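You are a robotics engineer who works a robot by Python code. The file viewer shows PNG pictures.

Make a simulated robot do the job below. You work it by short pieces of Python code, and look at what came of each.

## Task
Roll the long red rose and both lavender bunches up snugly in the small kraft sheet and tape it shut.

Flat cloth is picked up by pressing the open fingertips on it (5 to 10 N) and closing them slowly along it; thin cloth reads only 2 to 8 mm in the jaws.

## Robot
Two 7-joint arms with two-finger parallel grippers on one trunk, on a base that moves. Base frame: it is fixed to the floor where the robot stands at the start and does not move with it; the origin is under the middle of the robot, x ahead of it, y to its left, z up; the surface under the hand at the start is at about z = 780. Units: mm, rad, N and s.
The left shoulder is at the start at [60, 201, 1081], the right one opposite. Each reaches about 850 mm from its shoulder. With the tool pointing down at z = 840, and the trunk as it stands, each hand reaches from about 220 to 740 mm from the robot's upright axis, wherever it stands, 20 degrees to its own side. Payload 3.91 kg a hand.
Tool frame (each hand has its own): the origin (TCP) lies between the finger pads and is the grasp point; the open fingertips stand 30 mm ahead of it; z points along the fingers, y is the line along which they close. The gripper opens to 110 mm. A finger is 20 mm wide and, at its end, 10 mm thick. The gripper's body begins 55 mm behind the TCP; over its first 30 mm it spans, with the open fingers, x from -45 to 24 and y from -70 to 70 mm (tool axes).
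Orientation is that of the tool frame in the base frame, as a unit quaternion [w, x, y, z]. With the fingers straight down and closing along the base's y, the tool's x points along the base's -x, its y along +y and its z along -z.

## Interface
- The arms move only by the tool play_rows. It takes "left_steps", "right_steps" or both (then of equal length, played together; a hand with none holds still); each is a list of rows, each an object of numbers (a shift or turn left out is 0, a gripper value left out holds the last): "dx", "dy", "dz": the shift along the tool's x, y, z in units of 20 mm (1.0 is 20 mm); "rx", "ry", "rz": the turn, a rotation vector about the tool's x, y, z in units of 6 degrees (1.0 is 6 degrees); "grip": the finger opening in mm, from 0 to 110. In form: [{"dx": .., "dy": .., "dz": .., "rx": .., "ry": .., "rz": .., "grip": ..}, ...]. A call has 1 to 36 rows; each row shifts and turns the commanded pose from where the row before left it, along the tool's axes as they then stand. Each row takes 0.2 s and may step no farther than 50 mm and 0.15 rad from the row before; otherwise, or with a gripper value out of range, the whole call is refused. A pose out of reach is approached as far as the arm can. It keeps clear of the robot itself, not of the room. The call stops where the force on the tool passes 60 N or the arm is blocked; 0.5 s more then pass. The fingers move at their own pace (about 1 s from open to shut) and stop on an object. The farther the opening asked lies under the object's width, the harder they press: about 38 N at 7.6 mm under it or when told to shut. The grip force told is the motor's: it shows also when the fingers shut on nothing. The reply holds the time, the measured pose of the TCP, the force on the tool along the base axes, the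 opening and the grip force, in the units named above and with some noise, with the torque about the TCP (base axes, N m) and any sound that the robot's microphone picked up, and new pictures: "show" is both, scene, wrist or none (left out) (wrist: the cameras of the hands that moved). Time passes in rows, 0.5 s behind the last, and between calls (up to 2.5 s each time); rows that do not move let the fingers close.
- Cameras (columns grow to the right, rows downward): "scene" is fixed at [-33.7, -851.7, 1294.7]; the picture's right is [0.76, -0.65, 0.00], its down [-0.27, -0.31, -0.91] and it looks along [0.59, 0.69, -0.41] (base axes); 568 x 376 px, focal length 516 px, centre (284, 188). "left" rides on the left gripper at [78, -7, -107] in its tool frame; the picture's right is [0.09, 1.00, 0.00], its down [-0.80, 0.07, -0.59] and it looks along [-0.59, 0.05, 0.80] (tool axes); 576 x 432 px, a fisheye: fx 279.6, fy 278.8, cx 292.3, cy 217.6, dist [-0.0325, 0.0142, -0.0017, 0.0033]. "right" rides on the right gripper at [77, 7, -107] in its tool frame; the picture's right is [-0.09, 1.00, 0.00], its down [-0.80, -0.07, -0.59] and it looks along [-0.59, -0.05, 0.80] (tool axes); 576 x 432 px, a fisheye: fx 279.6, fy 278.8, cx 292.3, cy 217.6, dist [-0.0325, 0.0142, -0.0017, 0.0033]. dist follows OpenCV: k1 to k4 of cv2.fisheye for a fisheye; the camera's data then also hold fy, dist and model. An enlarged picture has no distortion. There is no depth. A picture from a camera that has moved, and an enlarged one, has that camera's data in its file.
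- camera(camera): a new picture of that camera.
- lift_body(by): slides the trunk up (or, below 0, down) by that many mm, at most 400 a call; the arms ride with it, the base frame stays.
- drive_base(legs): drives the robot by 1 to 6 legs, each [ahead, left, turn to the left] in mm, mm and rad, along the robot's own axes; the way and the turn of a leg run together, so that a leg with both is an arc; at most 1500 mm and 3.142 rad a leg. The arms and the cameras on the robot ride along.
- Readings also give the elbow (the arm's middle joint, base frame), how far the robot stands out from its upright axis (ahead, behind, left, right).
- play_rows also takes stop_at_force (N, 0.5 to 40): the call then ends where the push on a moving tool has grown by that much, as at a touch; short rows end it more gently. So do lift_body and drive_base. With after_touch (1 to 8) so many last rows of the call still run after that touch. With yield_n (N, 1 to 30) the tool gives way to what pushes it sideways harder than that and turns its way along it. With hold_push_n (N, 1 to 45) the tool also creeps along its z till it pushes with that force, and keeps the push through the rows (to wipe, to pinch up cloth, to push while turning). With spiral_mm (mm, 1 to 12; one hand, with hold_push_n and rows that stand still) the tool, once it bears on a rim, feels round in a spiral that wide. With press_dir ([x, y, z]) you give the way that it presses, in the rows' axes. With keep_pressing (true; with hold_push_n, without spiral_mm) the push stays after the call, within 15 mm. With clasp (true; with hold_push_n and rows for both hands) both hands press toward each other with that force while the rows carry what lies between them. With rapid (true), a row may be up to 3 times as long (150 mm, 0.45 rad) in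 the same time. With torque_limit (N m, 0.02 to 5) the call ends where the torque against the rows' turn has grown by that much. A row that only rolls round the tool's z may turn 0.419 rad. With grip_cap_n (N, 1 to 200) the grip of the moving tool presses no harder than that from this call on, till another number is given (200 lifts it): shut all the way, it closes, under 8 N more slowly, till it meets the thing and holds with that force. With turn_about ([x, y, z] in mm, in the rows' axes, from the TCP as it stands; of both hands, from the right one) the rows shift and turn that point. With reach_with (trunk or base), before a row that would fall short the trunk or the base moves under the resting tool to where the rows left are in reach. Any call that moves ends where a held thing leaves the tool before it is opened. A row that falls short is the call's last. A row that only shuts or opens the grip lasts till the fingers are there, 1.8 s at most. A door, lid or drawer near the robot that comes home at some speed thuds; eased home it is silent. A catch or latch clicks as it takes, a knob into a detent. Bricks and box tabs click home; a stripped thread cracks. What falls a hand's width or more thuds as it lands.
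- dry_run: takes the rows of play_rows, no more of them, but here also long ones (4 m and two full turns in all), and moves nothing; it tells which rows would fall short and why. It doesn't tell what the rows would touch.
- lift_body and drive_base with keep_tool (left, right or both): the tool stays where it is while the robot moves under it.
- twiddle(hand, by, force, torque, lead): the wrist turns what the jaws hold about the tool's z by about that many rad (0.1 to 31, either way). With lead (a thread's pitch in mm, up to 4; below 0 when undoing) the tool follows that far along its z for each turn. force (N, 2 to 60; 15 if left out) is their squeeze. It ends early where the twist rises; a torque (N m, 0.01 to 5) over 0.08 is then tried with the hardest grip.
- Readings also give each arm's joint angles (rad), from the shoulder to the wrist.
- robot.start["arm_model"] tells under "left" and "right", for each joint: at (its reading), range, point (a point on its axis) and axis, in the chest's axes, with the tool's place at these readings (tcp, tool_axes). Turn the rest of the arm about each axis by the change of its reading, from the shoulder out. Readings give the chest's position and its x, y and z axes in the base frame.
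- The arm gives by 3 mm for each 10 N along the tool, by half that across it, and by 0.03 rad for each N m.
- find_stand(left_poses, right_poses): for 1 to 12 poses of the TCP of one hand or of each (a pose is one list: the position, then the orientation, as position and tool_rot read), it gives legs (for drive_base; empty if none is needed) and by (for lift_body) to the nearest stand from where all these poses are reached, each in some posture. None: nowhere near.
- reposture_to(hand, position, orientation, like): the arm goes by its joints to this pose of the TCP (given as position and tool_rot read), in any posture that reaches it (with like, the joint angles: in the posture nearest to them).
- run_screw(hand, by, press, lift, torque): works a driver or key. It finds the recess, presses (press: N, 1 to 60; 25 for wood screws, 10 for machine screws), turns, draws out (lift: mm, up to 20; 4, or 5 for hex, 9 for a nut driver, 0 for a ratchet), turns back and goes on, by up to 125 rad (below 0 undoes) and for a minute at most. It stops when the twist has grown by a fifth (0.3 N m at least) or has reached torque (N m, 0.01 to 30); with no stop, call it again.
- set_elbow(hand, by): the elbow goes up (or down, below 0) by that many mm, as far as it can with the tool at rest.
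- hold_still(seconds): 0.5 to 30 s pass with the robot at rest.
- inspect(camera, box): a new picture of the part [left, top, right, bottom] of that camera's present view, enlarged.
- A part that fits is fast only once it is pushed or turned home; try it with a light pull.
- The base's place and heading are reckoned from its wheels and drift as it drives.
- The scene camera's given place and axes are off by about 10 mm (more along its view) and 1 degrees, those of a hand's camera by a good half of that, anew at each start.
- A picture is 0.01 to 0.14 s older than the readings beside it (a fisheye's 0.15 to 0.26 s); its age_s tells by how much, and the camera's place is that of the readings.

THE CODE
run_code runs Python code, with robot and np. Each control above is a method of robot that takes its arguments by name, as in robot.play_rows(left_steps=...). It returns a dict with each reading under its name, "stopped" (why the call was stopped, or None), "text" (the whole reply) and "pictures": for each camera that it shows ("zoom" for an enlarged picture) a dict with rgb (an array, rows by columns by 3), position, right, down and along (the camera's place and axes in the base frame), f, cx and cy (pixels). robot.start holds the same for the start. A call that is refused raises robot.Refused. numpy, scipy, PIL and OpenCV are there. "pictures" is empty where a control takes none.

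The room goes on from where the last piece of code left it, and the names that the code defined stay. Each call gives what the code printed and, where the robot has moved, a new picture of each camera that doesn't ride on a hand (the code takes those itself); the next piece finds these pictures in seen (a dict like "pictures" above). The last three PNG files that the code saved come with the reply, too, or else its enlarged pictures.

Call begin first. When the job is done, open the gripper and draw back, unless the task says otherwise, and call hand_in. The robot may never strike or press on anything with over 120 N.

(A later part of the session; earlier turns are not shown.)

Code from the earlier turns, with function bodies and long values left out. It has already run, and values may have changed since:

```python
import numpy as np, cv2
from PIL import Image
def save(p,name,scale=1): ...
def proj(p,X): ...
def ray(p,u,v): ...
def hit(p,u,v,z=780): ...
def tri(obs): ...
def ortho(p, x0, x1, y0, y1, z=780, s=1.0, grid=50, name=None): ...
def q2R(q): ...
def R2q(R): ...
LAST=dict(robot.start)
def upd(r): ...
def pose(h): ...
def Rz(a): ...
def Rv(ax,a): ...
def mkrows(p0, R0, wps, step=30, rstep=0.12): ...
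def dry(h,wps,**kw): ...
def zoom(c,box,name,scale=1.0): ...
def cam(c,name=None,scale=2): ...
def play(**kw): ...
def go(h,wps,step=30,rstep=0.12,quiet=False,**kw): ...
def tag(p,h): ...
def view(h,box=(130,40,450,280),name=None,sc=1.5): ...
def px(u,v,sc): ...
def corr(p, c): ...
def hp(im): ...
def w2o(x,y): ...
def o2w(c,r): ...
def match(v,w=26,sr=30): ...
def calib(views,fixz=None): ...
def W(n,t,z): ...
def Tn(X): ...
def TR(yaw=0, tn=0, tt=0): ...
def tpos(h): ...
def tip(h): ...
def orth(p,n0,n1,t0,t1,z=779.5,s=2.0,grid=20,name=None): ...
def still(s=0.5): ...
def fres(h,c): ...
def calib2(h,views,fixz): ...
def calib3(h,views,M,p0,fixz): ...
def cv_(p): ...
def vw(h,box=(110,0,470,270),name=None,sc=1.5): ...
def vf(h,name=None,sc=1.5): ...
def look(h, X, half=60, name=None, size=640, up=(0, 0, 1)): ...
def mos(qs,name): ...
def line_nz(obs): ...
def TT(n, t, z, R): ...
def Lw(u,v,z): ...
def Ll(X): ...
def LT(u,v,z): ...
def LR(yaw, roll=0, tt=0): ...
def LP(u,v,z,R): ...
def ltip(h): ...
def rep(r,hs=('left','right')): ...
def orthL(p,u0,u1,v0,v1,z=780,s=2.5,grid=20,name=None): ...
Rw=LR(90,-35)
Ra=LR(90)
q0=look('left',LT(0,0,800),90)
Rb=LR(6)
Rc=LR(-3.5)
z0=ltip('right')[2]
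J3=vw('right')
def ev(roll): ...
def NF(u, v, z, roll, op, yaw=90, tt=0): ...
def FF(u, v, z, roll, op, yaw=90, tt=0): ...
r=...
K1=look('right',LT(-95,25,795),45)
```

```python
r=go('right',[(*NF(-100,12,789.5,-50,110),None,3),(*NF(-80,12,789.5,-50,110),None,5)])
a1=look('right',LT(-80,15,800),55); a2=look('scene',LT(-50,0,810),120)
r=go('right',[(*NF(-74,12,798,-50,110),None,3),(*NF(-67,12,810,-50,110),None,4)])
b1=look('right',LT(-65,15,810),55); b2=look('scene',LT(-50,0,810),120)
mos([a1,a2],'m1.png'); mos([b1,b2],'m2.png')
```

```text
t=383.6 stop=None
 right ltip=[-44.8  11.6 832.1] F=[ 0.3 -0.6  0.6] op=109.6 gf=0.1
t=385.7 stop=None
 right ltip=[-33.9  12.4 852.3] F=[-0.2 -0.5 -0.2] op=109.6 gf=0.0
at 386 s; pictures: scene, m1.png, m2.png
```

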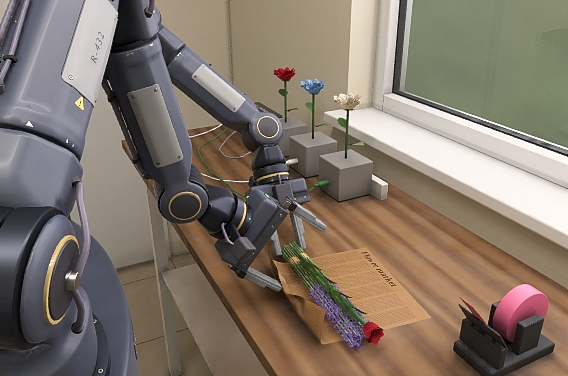

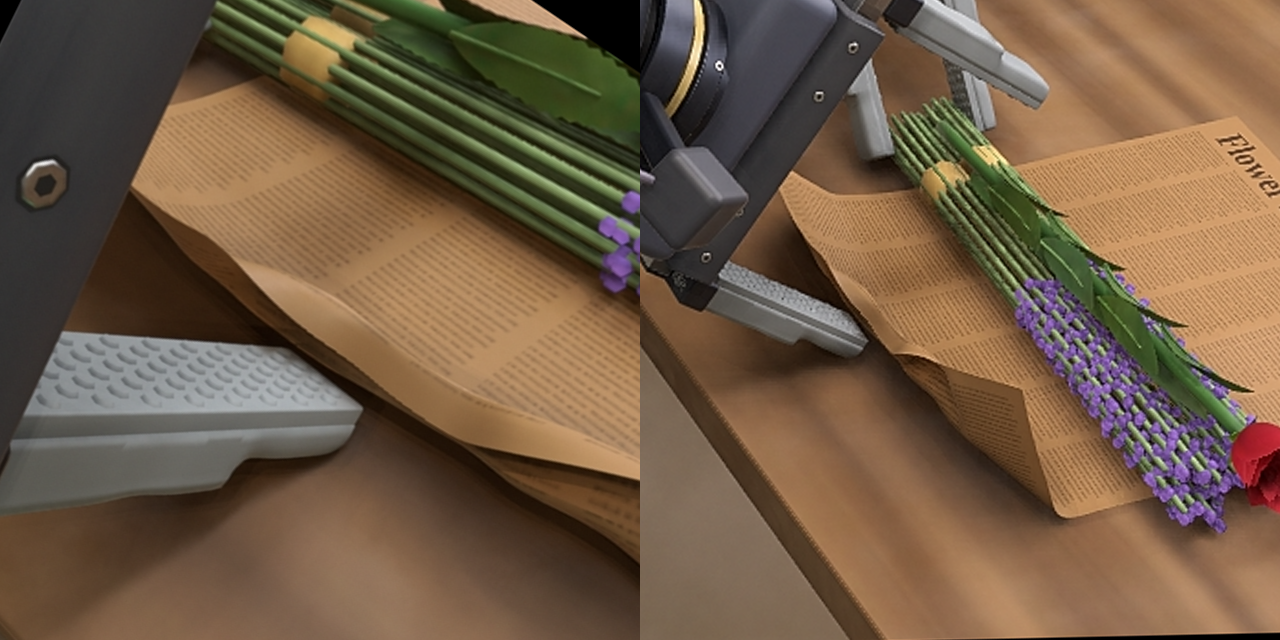

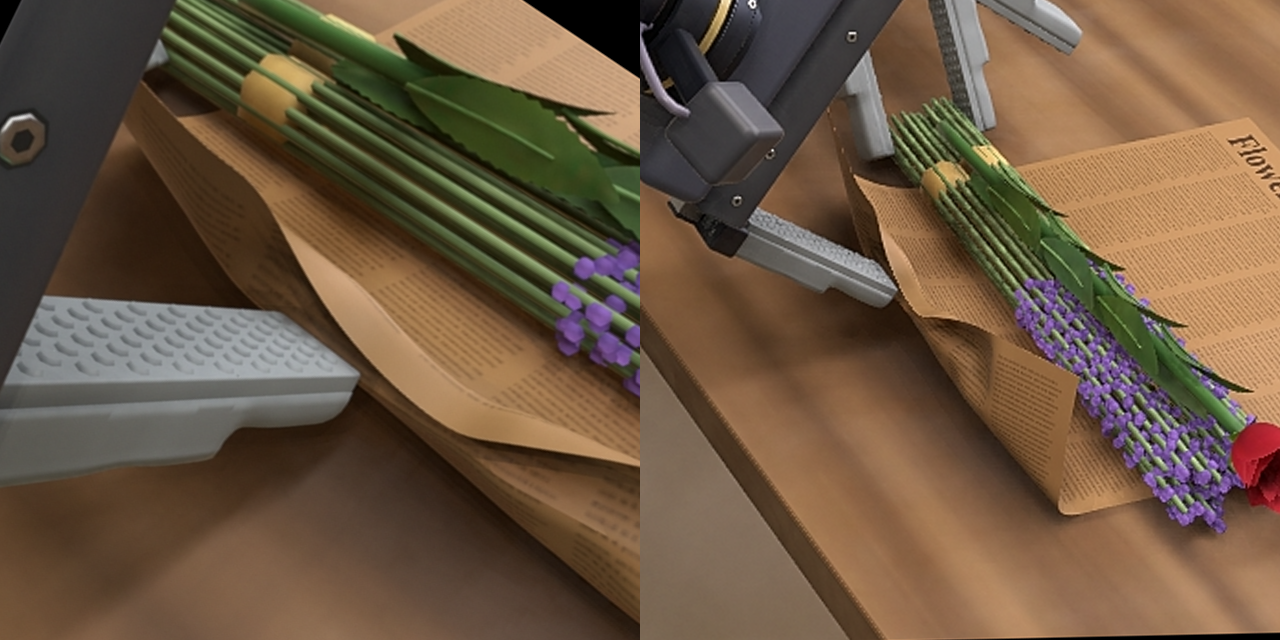

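```python
r=go('right',[(*NF(-61,2,820,-50,110),None,4),(*NF(-52,-10,829,-50,110),None,4)])
a1=look('right',LT(-45,0,825),70); a2=look('scene',LT(-30,0,815),130)
mos([a1,a2],'m1.png'); look('left',LT(-20,0,800),130,'m2.png');
```

```text
t=389.8 stop=None
 right ltip=[-15.9 -10.4 870.3] F=[ 0.1 -0.1  1.2] op=109.6 gf=0.1
at 391 s; pictures: scene, m1.png, m2.png
```

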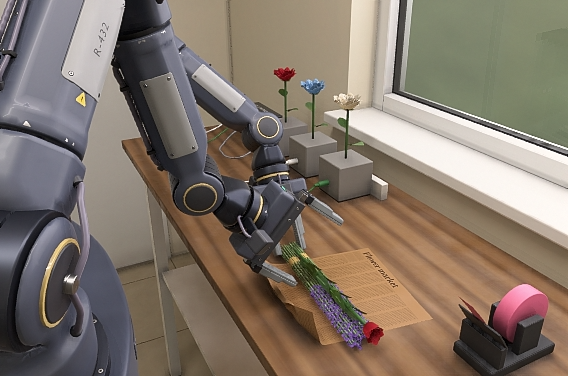

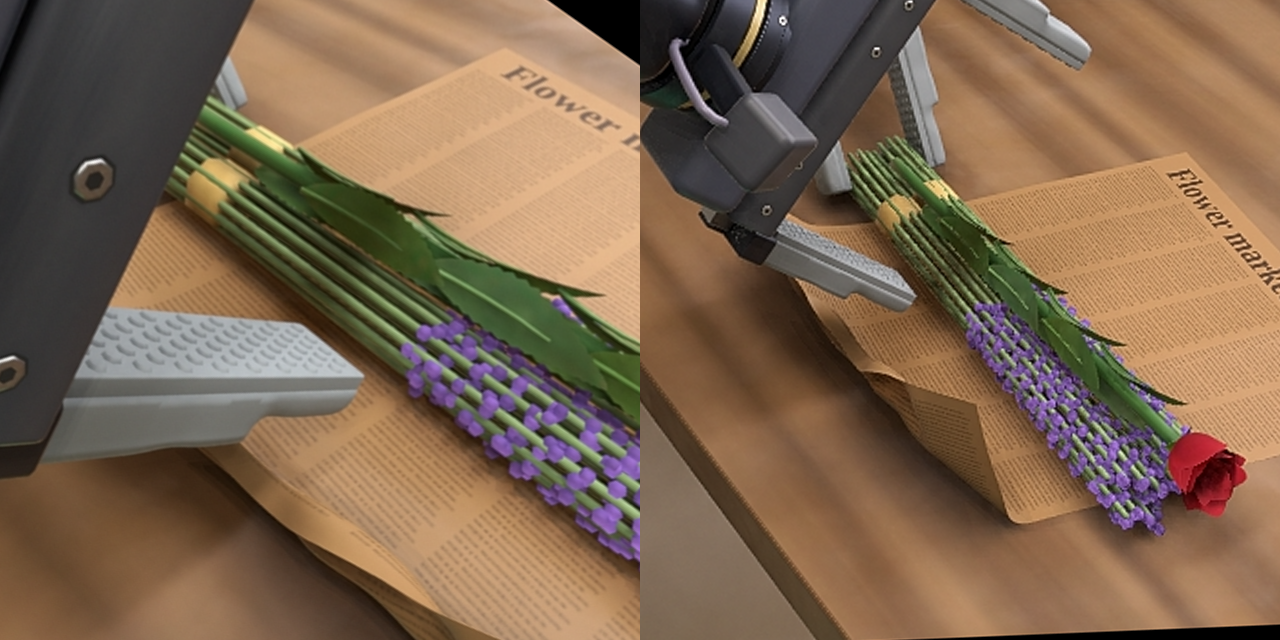

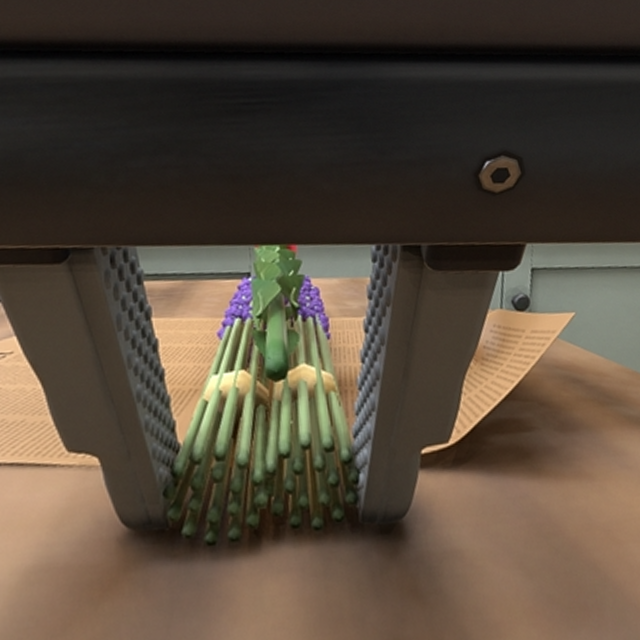

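```python
Ra=LR(90)
r=go('right',[(LP(-40,-20,900,LR(90,-20)),LR(90,-20),60),(LP(-75,-20,850,Ra),Ra,40)],rstep=0.145); still()
K1=vw('right',(150,40,430,280))
a_=orthL(K1,-130,30,-140,60,z=781,s=3.5,grid=10); b_=orthL(K1,-130,30,-140,60,z=805,s=3.5,grid=10)
Image.fromarray(np.hstack([a_,b_])).save('o1.png')
mos([look('right',LT(-75,-20,800),55),look('scene',LT(-50,0,800),120)],'m1.png')
```

```text
t=395.1 stop=None
 right ltip=[-73.1 -19.7 849. ] F=[ 0.   0.2 -0.9] op=40.2 gf=0.0
at 396 s; pictures: scene, o1.png, m1.png
```

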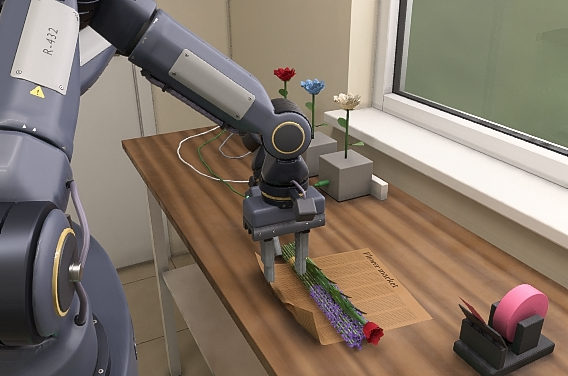

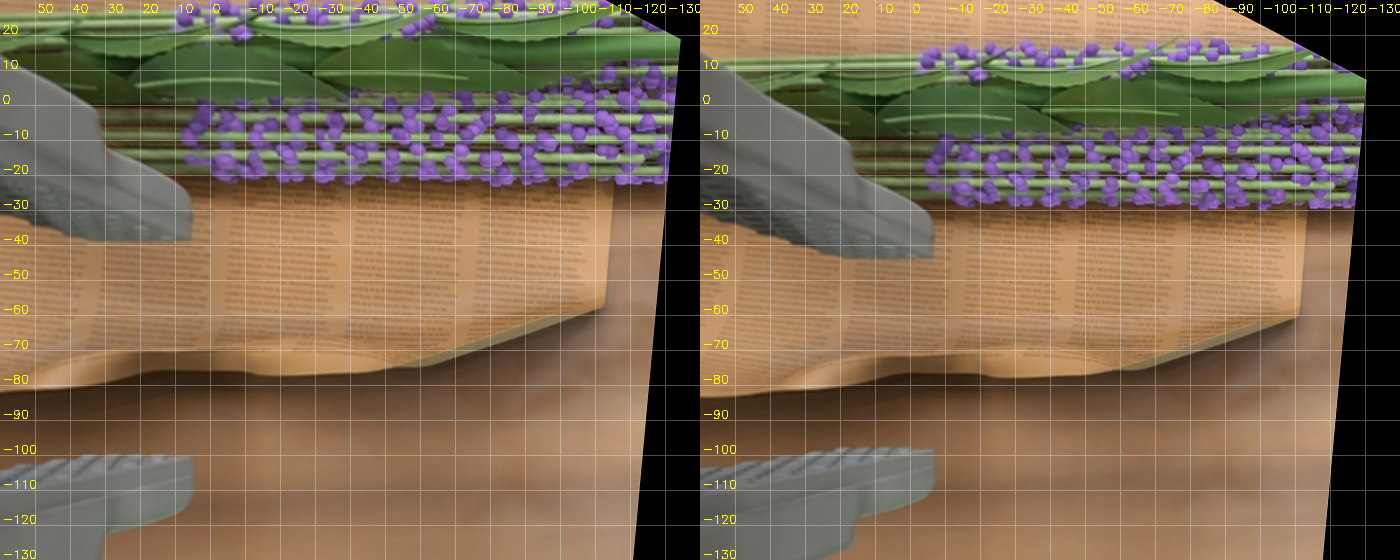

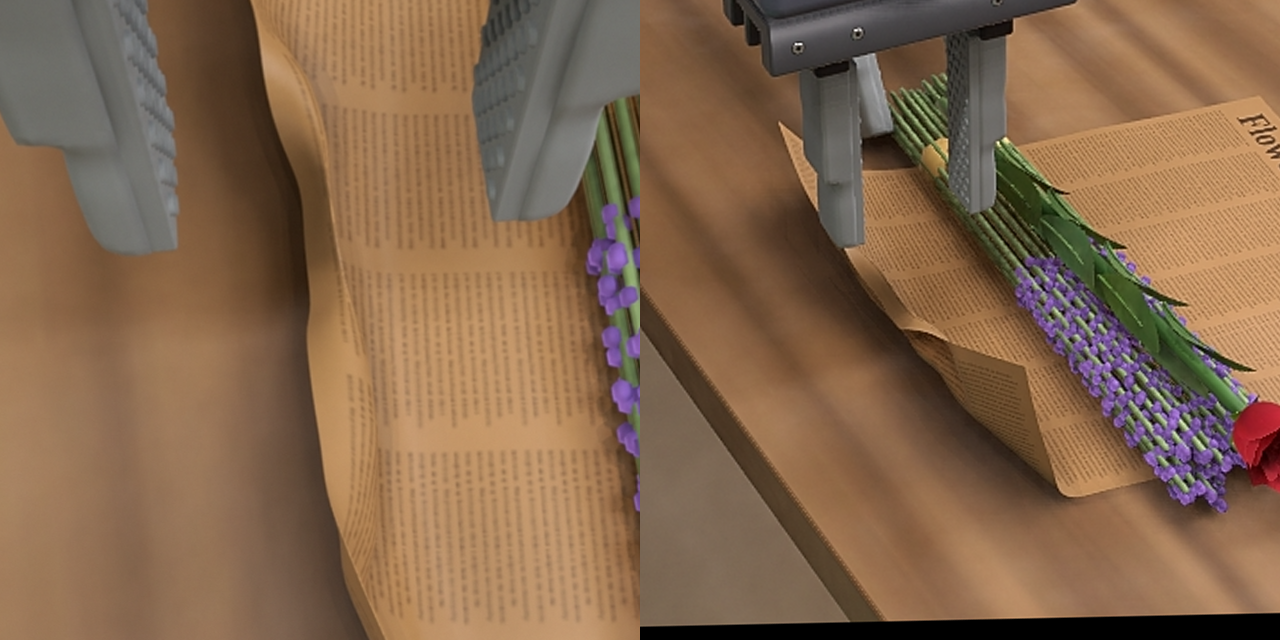

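```python
Rp=LR(88)
r=go('right',[(LP(-73,-18,820,Rp),Rp,28,3),(LP(-73,-18,789,Rp),Rp,None,5)])
a1=look('right',LT(-73,-18,795),45,up=(1,0,0))
r=play(right_steps=[dict(grip=g) for g in (22,16,10,5,0)]+[{}]*2,grip_cap_n=20); rep(r,['right'])
Rp=LR(92)
r=go('right',[(LP(-85,-18,793,Rp),Rp,None,4)])
mos([a1,look('right',LT(-73,-18,795),60,up=(1,0,0))],'m1.png')
look('scene',LT(0,0,800),160,'m2.png',size=900);
```

```text
t=400.4 stop=None
 right ltip=[-73.9 -18.9 788.8] F=[-0.3 -0.4 -0.4] op=27.9 gf=0.0
t=403.5 stop=None
 right ltip=[-72.9 -19.1 789. ] F=[ 0.1  0.1 -0. ] op=1.8 gf=19.1
t=405.2 stop=None
 right ltip=[-85.7 -16.9 794.2] F=[ 0.4  0.8 -0.1] op=1.8 gf=18.9
at 406 s; pictures: scene, m1.png, m2.png
```

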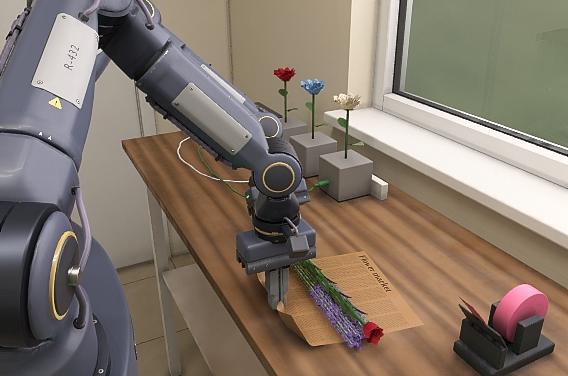

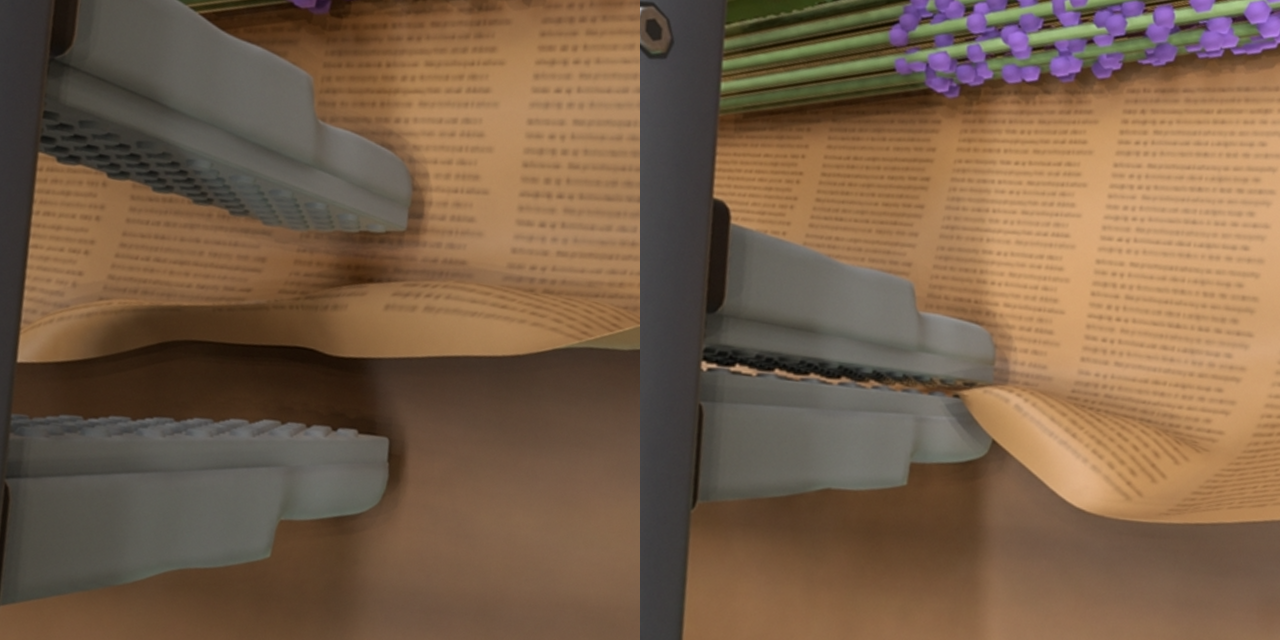

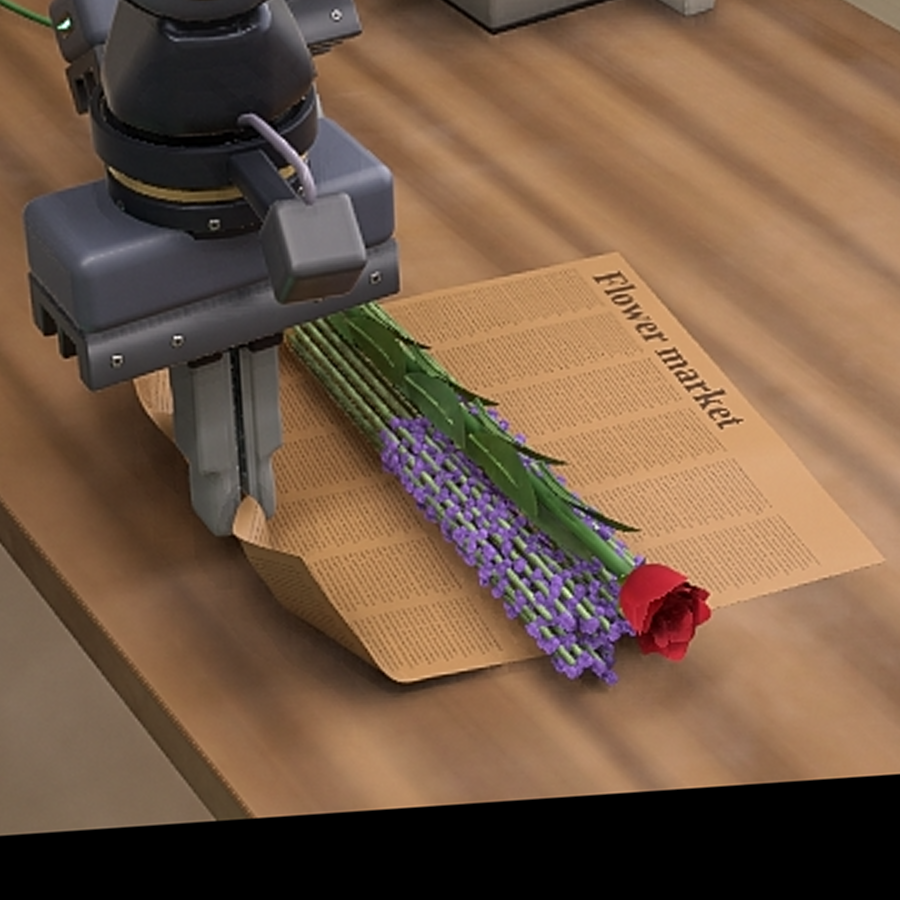

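```python
K1=vf('right',None); K2=vf('left',None)
a_=orthL(K1,-110,160,-140,140,z=781,s=2.3); b_=orthL(K2,-110,160,-140,140,z=780,s=2.3)
Image.fromarray(np.hstack([a_,b_])).save('o1.png')
```

```text
at 408 s; pictures: o1.png
```

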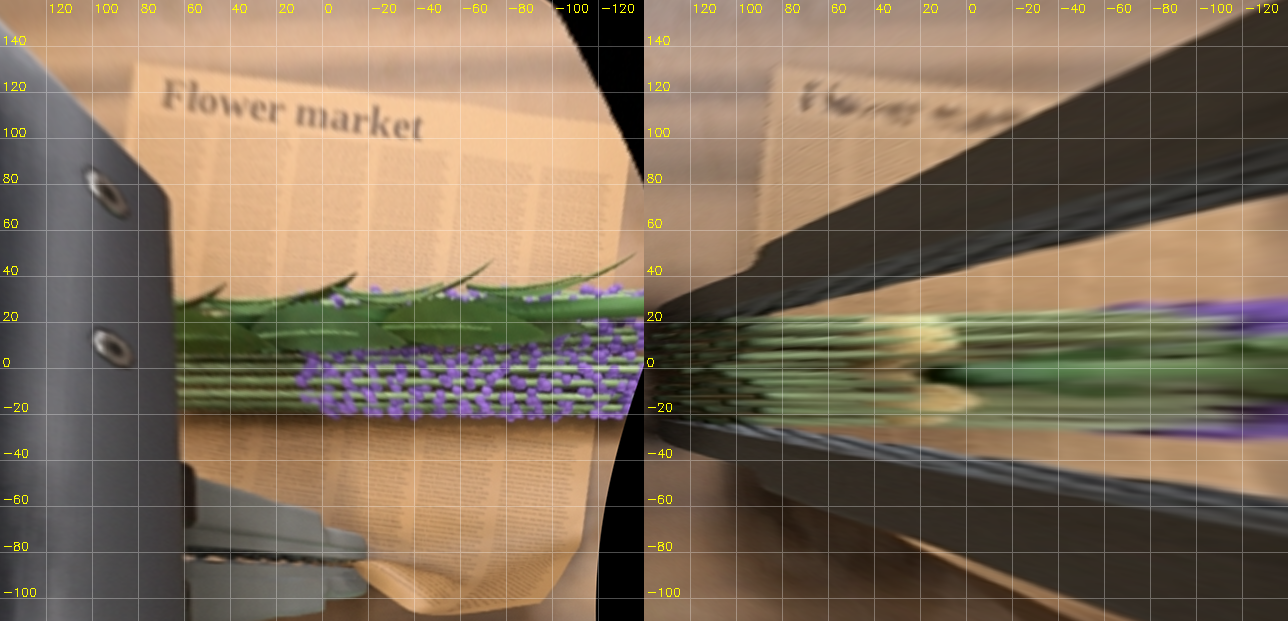

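```python
Rp=LR(102)
r=go('right',[(LP(-85,-24,792,Rp),Rp,None,5)])
K1=vf('right',None)
orthL(K1,-110,160,-150,140,z=781,s=2.5,name='o1.png');
```

```text
t=411.4 stop=None
 right ltip=[-84.6 -23.6 791.5] F=[ 0.2  0.3 -0.4] op=1.8 gf=19.1
at 411 s; pictures: scene, o1.png
```

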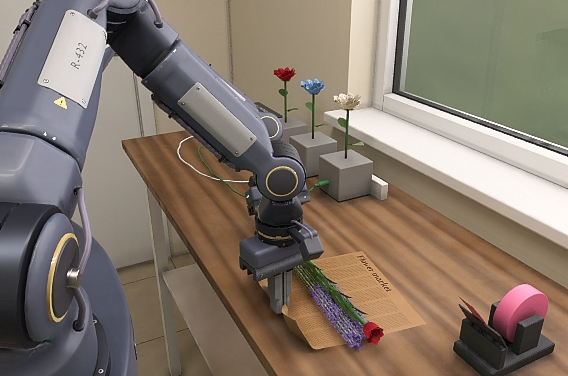

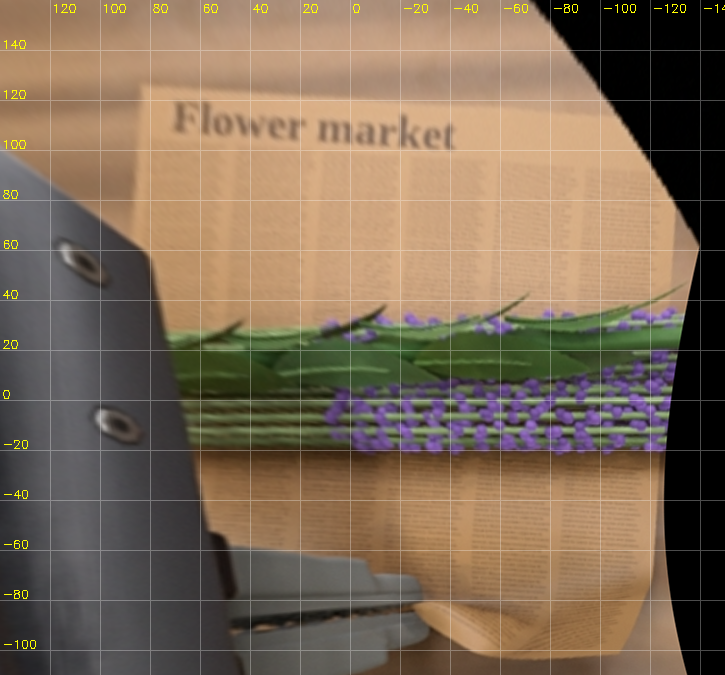

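```python
Rp=LR(112)
r=go('right',[(LP(-85,-18,792,Rp),Rp,None,5)])
Rp=LR(102)
r=go('right',[(LP(-85,-18,792,Rp),Rp,None,3)])
K1=vf('right',None)
orthL(K1,-110,160,-150,140,z=781,s=2.5,name='o1.png');
```

```text
t=414.8 stop=None
 right ltip=[-85.2 -18.8 793. ] F=[ 0.5 -1.4  0.3] op=1.8 gf=19.1
t=415.9 stop=None
 right ltip=[-84.3 -15.9 791.6] F=[ 0.  -0.7 -0.1] op=1.8 gf=18.7
at 416 s; pictures: scene, o1.png
```

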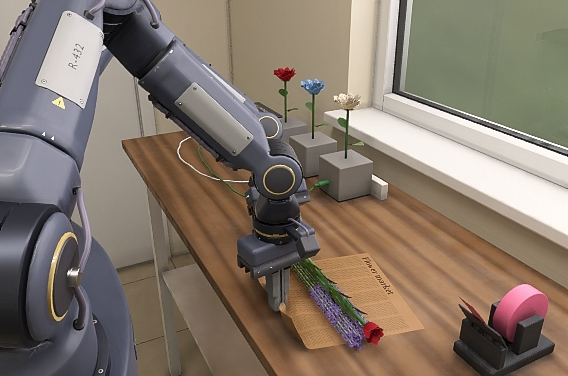

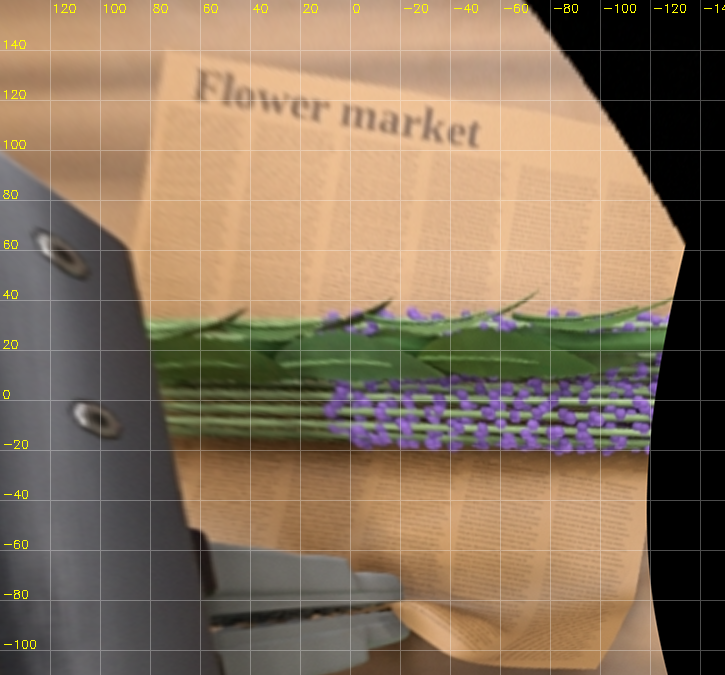

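```python
def drag(p0,a0,p1,a1,n=10,op=104):
    Rb=LR(a0); Rc=LR(a1)
    go('right',[(LP(p0[0]-30,p0[1],870,Rb),Rb,op),(LP(*p0,815,Rb),Rb,op),(LP(*p0,786,Rb),Rb,None,4)],quiet=True,rstep=0.145)
    go('right',[(LP(*p0,778,Rb),Rb)],step=1.5,stop_at_force=3,quiet=True)
    play(right_steps=[{}]*2,hold_push_n=7)
    z0=ltip('right')[2]
    go('right',[(LP(*p1,z0,Rc),Rc,None,n)],hold_push_n=7)
    go('right',[(LP(*p1,800,Rc),Rc,None,2),(LP(30,0,910,Rc),Rc,110)],quiet=True)
r=play(right_steps=[dict(grip=24),{},{}],grip_cap_n=200)
r=go('right',[(LP(-85,-18,860,Rp),Rp,None,4),(LP(-20,-30,880,LR(60)),LR(60),104)],rstep=0.145)
drag((97.3,-30),-9.5,(96,-1),1.0,12)
J3=vw('right'); orthL(J3,-130,150,-190,190,z=781,name='o1.png');
```

```text
t=421.8 stop=None
 right ltip=[-20.  -32.1 880.5] F=[ 0.3 -0.2  1. ] op=103.6 gf=0.0
t=439.9 stop=None
 right ltip=[ 97.3  -2.4 780.3] F=[ 0.5 -1.5  6.9] op=103.5 gf=0.0
at 442 s; pictures: scene, o1.png
```

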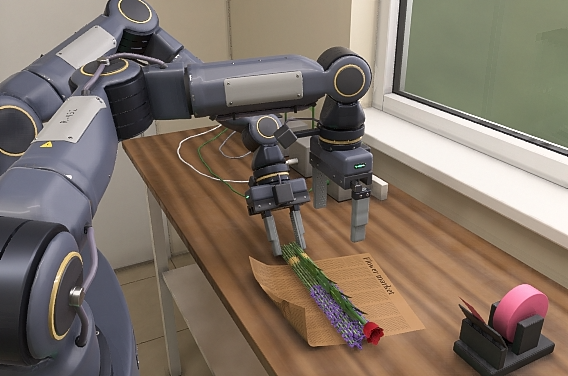

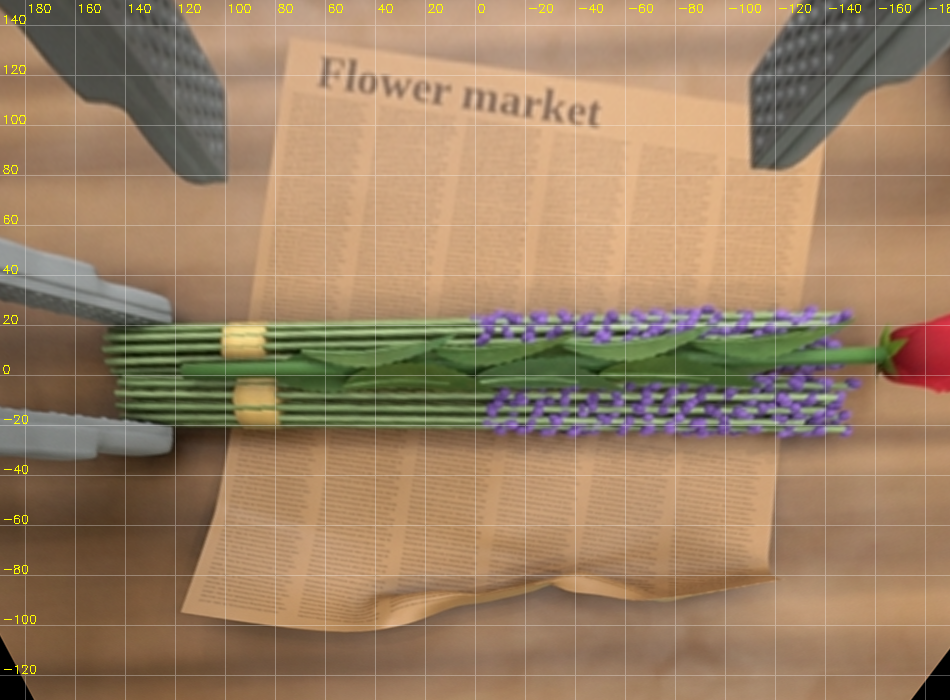

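```python
rep(still())
Rb=LR(-8.4); Rc=LR(1)
go('right',[(LP(94,-30,815,Rb),Rb,104),(LP(94,-30,786,Rb),Rb,None,4)],quiet=True,rstep=0.145)
go('right',[(LP(94,-30,778,Rb),Rb)],step=1.5,stop_at_force=3)
r=play(right_steps=[{}]*2,hold_push_n=4); rep(r); print(LAST['right_wrist_torque'],LAST['right_tool_rot'])
s1=look('scene',LT(30,0,790),150)
z0=ltip('right')[2]
go('right',[(LP(96,-1,z0,Rc),Rc,None,12)],hold_push_n=4)
s2=look('scene',LT(30,0,790),150)
mos([s1,s2],'m1.png')
K1=vf('right',None); orthL(K1,-130,150,-190,190,z=781,name='o1.png');
```

```text
t=444.9 stop=None
 left ltip=[ -0.6 125.  785.5] F=[-0.1 -0.1 -0.1] op=38.1 gf=18.2
 right ltip=[ 27.7   2.  906.3] F=[-0.2 -0.1  0. ] op=109.6 gf=0.1
t=450.4 stop=None
 right ltip=[ 81.5 -22.2 811. ] F=[-0.3 -0.5  0.4] op=103.5 gf=0.0
t=451.2 stop=None
 left ltip=[ -0.6 125.  785.5] F=[-0.   0.3 -0.2] op=38.1 gf=17.7
 right ltip=[ 82.1 -22.  807.6] F=[-0.6 -0.8 -0.1] op=103.5 gf=0.0
[0.03, 0.02, -0.01] [0.0, 0.212, 0.977, 0.002]
t=451.8 stop=None
 right ltip=[ 82.1 -22.  807.8] F=[-0.6  0.2 -0.8] op=103.5 gf=0.0
 right hand out of reach, approached as far as the arm can: row 1 (row 1: joint 7 at its end (1 is at the shoulder); short by 2.0 mm and 0.017 rad)
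at 452 s; pictures: scene, m1.png, o1.png
```

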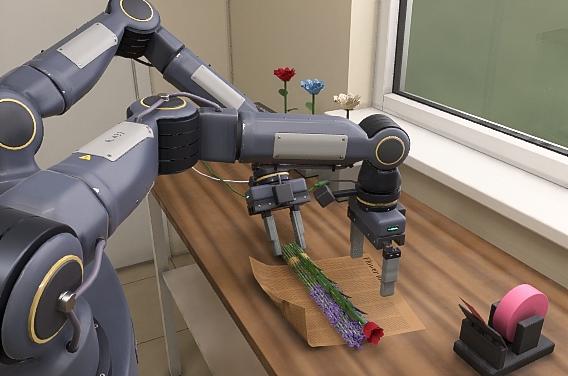

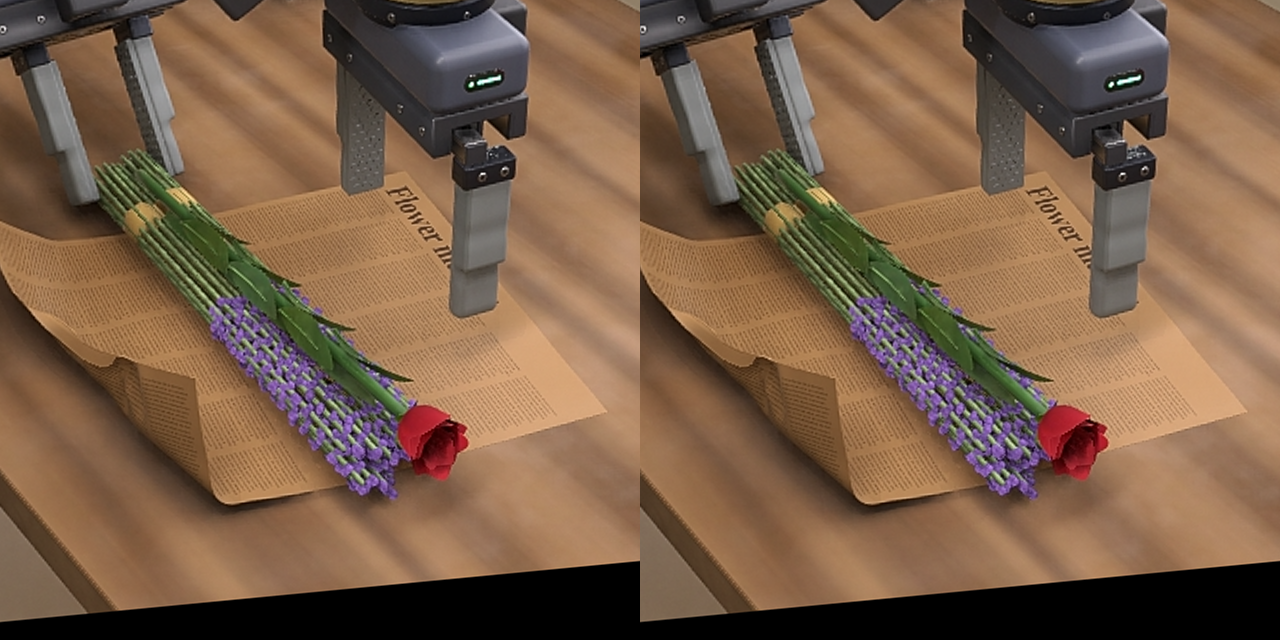

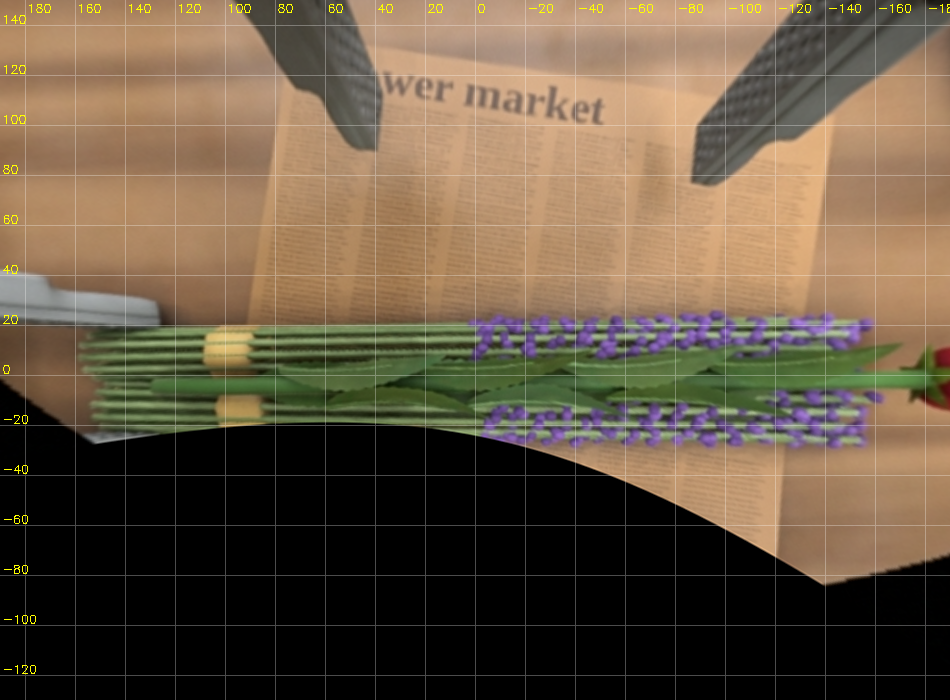

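```python
def warn(r):
    ks=[k for k in r if k not in robot.start and 'joints allow' not in k and 'mean' not in k and not k.startswith('stopped')]
    return ['%s: %s'%(k,r[k]) for k in ks]
class Short(Exception): pass
def go(h,wps,step=30,rstep=0.12,quiet=False,**kw):
    p,R=pose(h); rows=mkrows(p,R,wps,step,rstep)
    for i in range(0,len(rows),36):
        r=play(**{h+'_steps':rows[i:i+36]},**kw)
        w=warn(r)
        if any('reach' in x for x in w): rep(r,(h,)); raise Short(w)
        if r['stopped'] or w: break
    if not quiet or (r['stopped'] and 'stop_at_force' not in kw) or w: rep(r,(h,))
    if r['stopped'] and 'stop_at_force' not in kw: raise Short(r['stopped'])
    return r
print(LAST['right_joint angles'],Tn(LAST['right_elbow']),LAST['left_joint angles'],Tn(LAST['left_elbow']))
r=go('right',[(LP(60,-40,880,LR(15)),LR(15)),(LP(0,-160,970,LR(30)),LR(30))])
print(LAST['right_joint angles'],Tn(LAST['right_elbow']))
r=upd(robot.set_elbow(hand='right',by=200)); print(r['text'][-300:]); print(LAST['right_joint angles'],Tn(LAST['right_elbow']))
```

```text
[-0.866, 1.841, -1.691, 1.21, -1.602, -1.475, 3.005] [ 321.53140612 -189.34889722 1074.8       ] [0.552, 1.066, 0.55, 1.573, -0.363, 0.716, -1.585] [ 363.11330226  156.02288205 1173.2       ]
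t=456.9 stop=None
 right ltip=[  -1.  -159.4  970.7] F=[ 0.7 -0.4 -0.3] op=103.5 gf=0.1
[-0.965, 1.538, -1.897, 1.674, -1.899, -1.648, 1.918] [ 305.16645394 -190.73393875 1182.9       ]
43]
right_elbow: [164.1, -422.9, 1365.3]
trunk travel left (down, up): [-518.0, 72.0]
robot x, y, heading: [-9.8, -249.8, -0.249]
stands out: [562.0, 287.0, 485.0, 298.0]
chest position: [-7.9, -253.4, 1075.0]
chest axes: [[0.9691, -0.2468, -0.0023], [0.2468, 0.9691, -0.0008], [0.0024, 0.0002, 1.0]]
[-0.867, 0.754, -1.007, 1.672, -2.831, -1.028, 2.543] [ 263.471364   -369.26421482 1365.3       ]
at 459 s; pictures: scene
```

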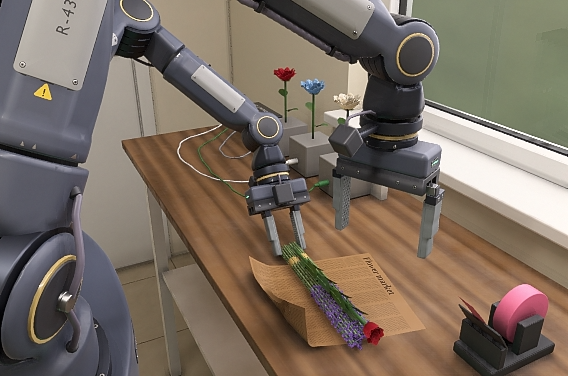

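```python
Rh=LR(30)
r=go('right',[(W(480,-520,1080),Rh)])
LIKE_R=[0.3,0.35,0.15,1.7,-0.45,1.1,-0.4]
r=upd(robot.reposture_to(hand='right',position=[float(x) for x in W(480,-520,1080)],orientation=R2q(Rh),like=LIKE_R)); rep(r)
print(LAST['right_joint angles'],Tn(LAST['right_elbow']))
```

```text
t=462.4 stop=None
 right ltip=[ -40.3 -272.8 1047.6] F=[-0.4 -0.   0.2] op=103.5 gf=0.1
t=467.6 stop=None
 left ltip=[ -0.6 124.4 785.7] F=[ 0.5 -0.  -1. ] op=38.1 gf=17.9
 right ltip=[ -42.1 -273.8 1050.7] F=[-0.1  0.2  0.3] op=103.5 gf=0.0
[0.145, 0.227, 0.182, 1.717, -0.41, 1.241, -0.274] [ 185.60151683 -571.46297076 1387.4       ]
at 468 s; pictures: scene
```

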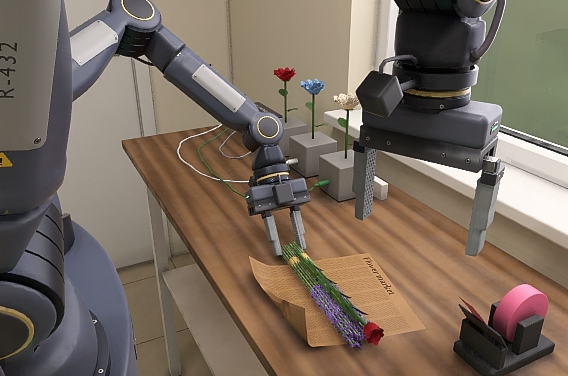

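```python
go('right',[(LP(40,-80,930,LR(0)),LR(0),104)],quiet=True)
drag((94,-33),-8.6,(96,-1),1.0,12)
print(LAST['right_joint angles'])
J3=vw('right'); orthL(J3,-130,150,-190,190,z=781,name='o1.png');
```

```text
t=479.9 stop=None
 right ltip=[ 95.7  -2.4 780. ] F=[ 0.5 -2.5  7.8] op=103.3 gf=0.0
[-0.367, 0.93, 0.094, 1.382, -0.463, 1.035, 0.763]
at 482 s; pictures: scene, o1.png
```

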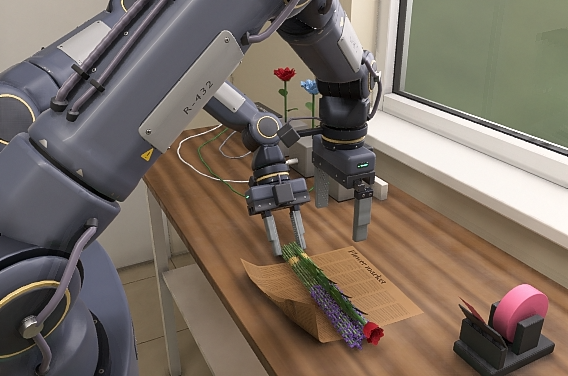

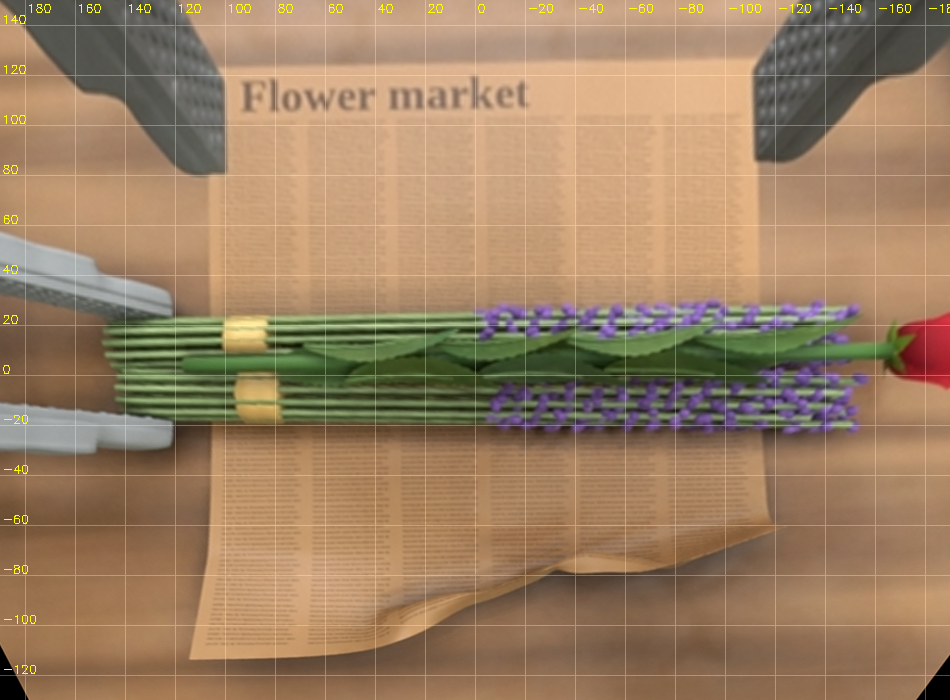

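```python
Rp=LR(105)
r=go('right',[(LP(-60,-15,880,LR(90)),LR(90),30),(LP(-78,-12,835,Rp),Rp,30)],rstep=0.145)
K1=vw('right',(150,40,430,280))
a_=orthL(K1,-130,30,-140,60,z=781,s=3.5,grid=10); b_=orthL(K1,-130,30,-140,60,z=805,s=3.5,grid=10)
Image.fromarray(np.hstack([a_,b_])).save('o1.png')
```

```text
t=487.5 stop=None
 right ltip=[-77.3 -14.  834.6] F=[-0.4  0.1 -0.4] op=30.6 gf=0.0
at 488 s; pictures: scene, o1.png
```

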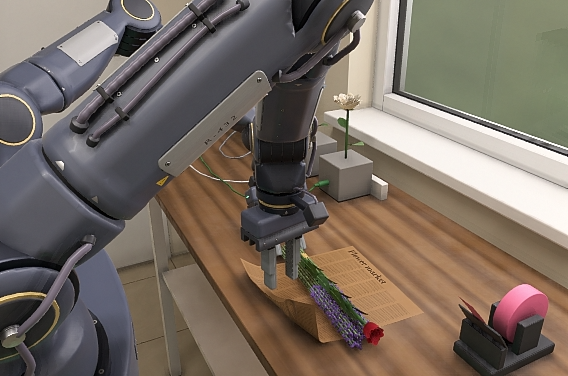

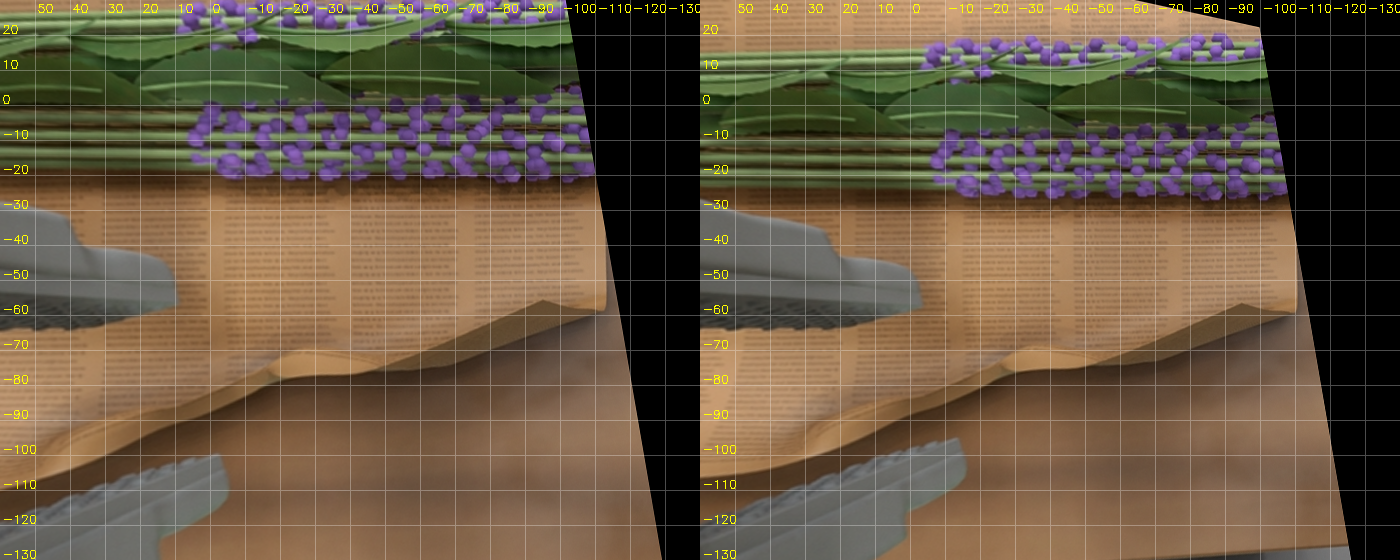

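```python
Rp=LR(108)
r=go('right',[(LP(-80,-12,815,Rp),Rp,26,3),(LP(-80,-12,789,Rp),Rp,None,5)],quiet=True)
r=play(right_steps=[dict(grip=g) for g in (20,14,8,4,0)]+[{}]*2,grip_cap_n=25); rep(r,['right'])
def invo(al,L=72):
    a=np.radians(al); Rr_=11.7
    if al<=120: c=np.array([-11,791.3]); l=L-Rr_*a
    else: c=np.array([0,810.3]); l=L-Rr_*a-22
    d=np.array([-np.cos(a),np.sin(a)]); n=np.array([-np.sin(a),-np.cos(a)])
    return c+Rr_*n+l*d
wp=[]
for al in (20,35,50,65,80,90):
    u,z=invo(al); R=LR(108-12*al/90,al/90*10); wp.append((LP(u,-12,z,R),R,None,3))
r=go('right',wp)
mos([look('right',LT(-15,-50,820),80),look('scene',LT(0,0,810),150)],'m1.png'); look('left',LT(-10,0,800),130,'m2.png');
```

```text
t=494.8 stop=None
 right ltip=[-81.  -10.6 790.1] F=[ 0.  -0.  -0.1] op=1.4 gf=37.8
t=498.6 stop=None
 right ltip=[-20.7 -12.1 844.3] F=[ 0.5  0.3 -0.4] op=1.5 gf=22.6
at 500 s; pictures: scene, m1.png, m2.png
```

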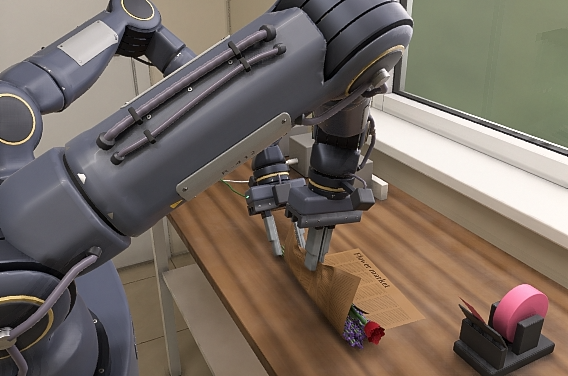

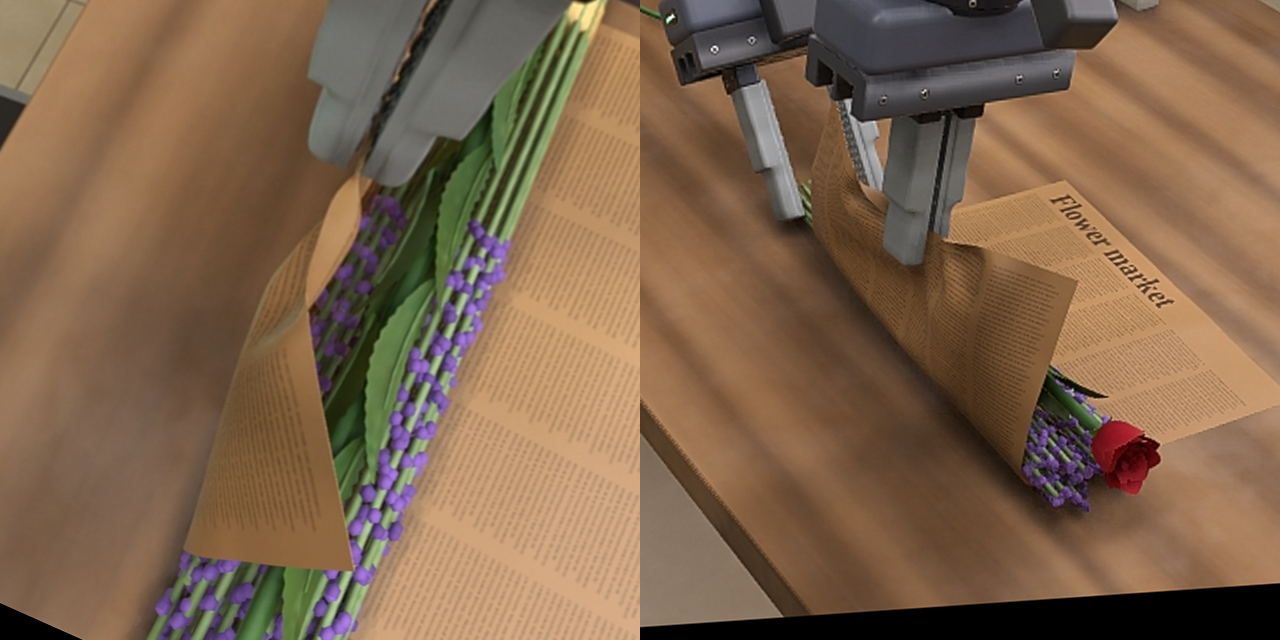

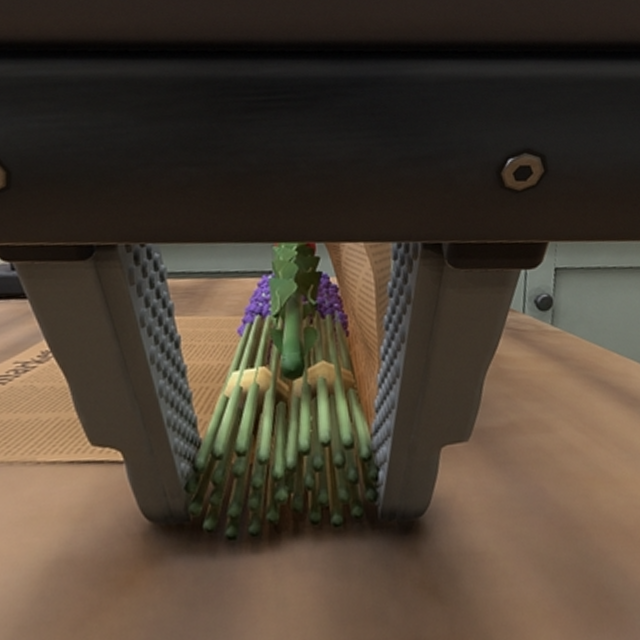

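```python
wp=[]
for al,ro in ((105,18),(120,26),(140,33),(158,40)):
    u,z=invo(al,73); R=LR(94,ro); wp.append((LP(u,-12,z,R),R,None,3))
r=go('right',wp); print(LAST['right_joint angles'])
mos([look('right',LT(0,-50,815),80),look('scene',LT(0,0,810),150)],'m1.png'); look('left',LT(-10,0,800),130,'m2.png');
```

```text
t=504.4 stop=None
 right ltip=[ 10.6 -13.4 827.8] F=[-0.7  1.5  0.3] op=1.5 gf=22.9
[-0.086, 1.499, 0.476, 0.648, -0.487, 1.805, -1.047]
at 505 s; pictures: scene, m1.png, m2.png
```

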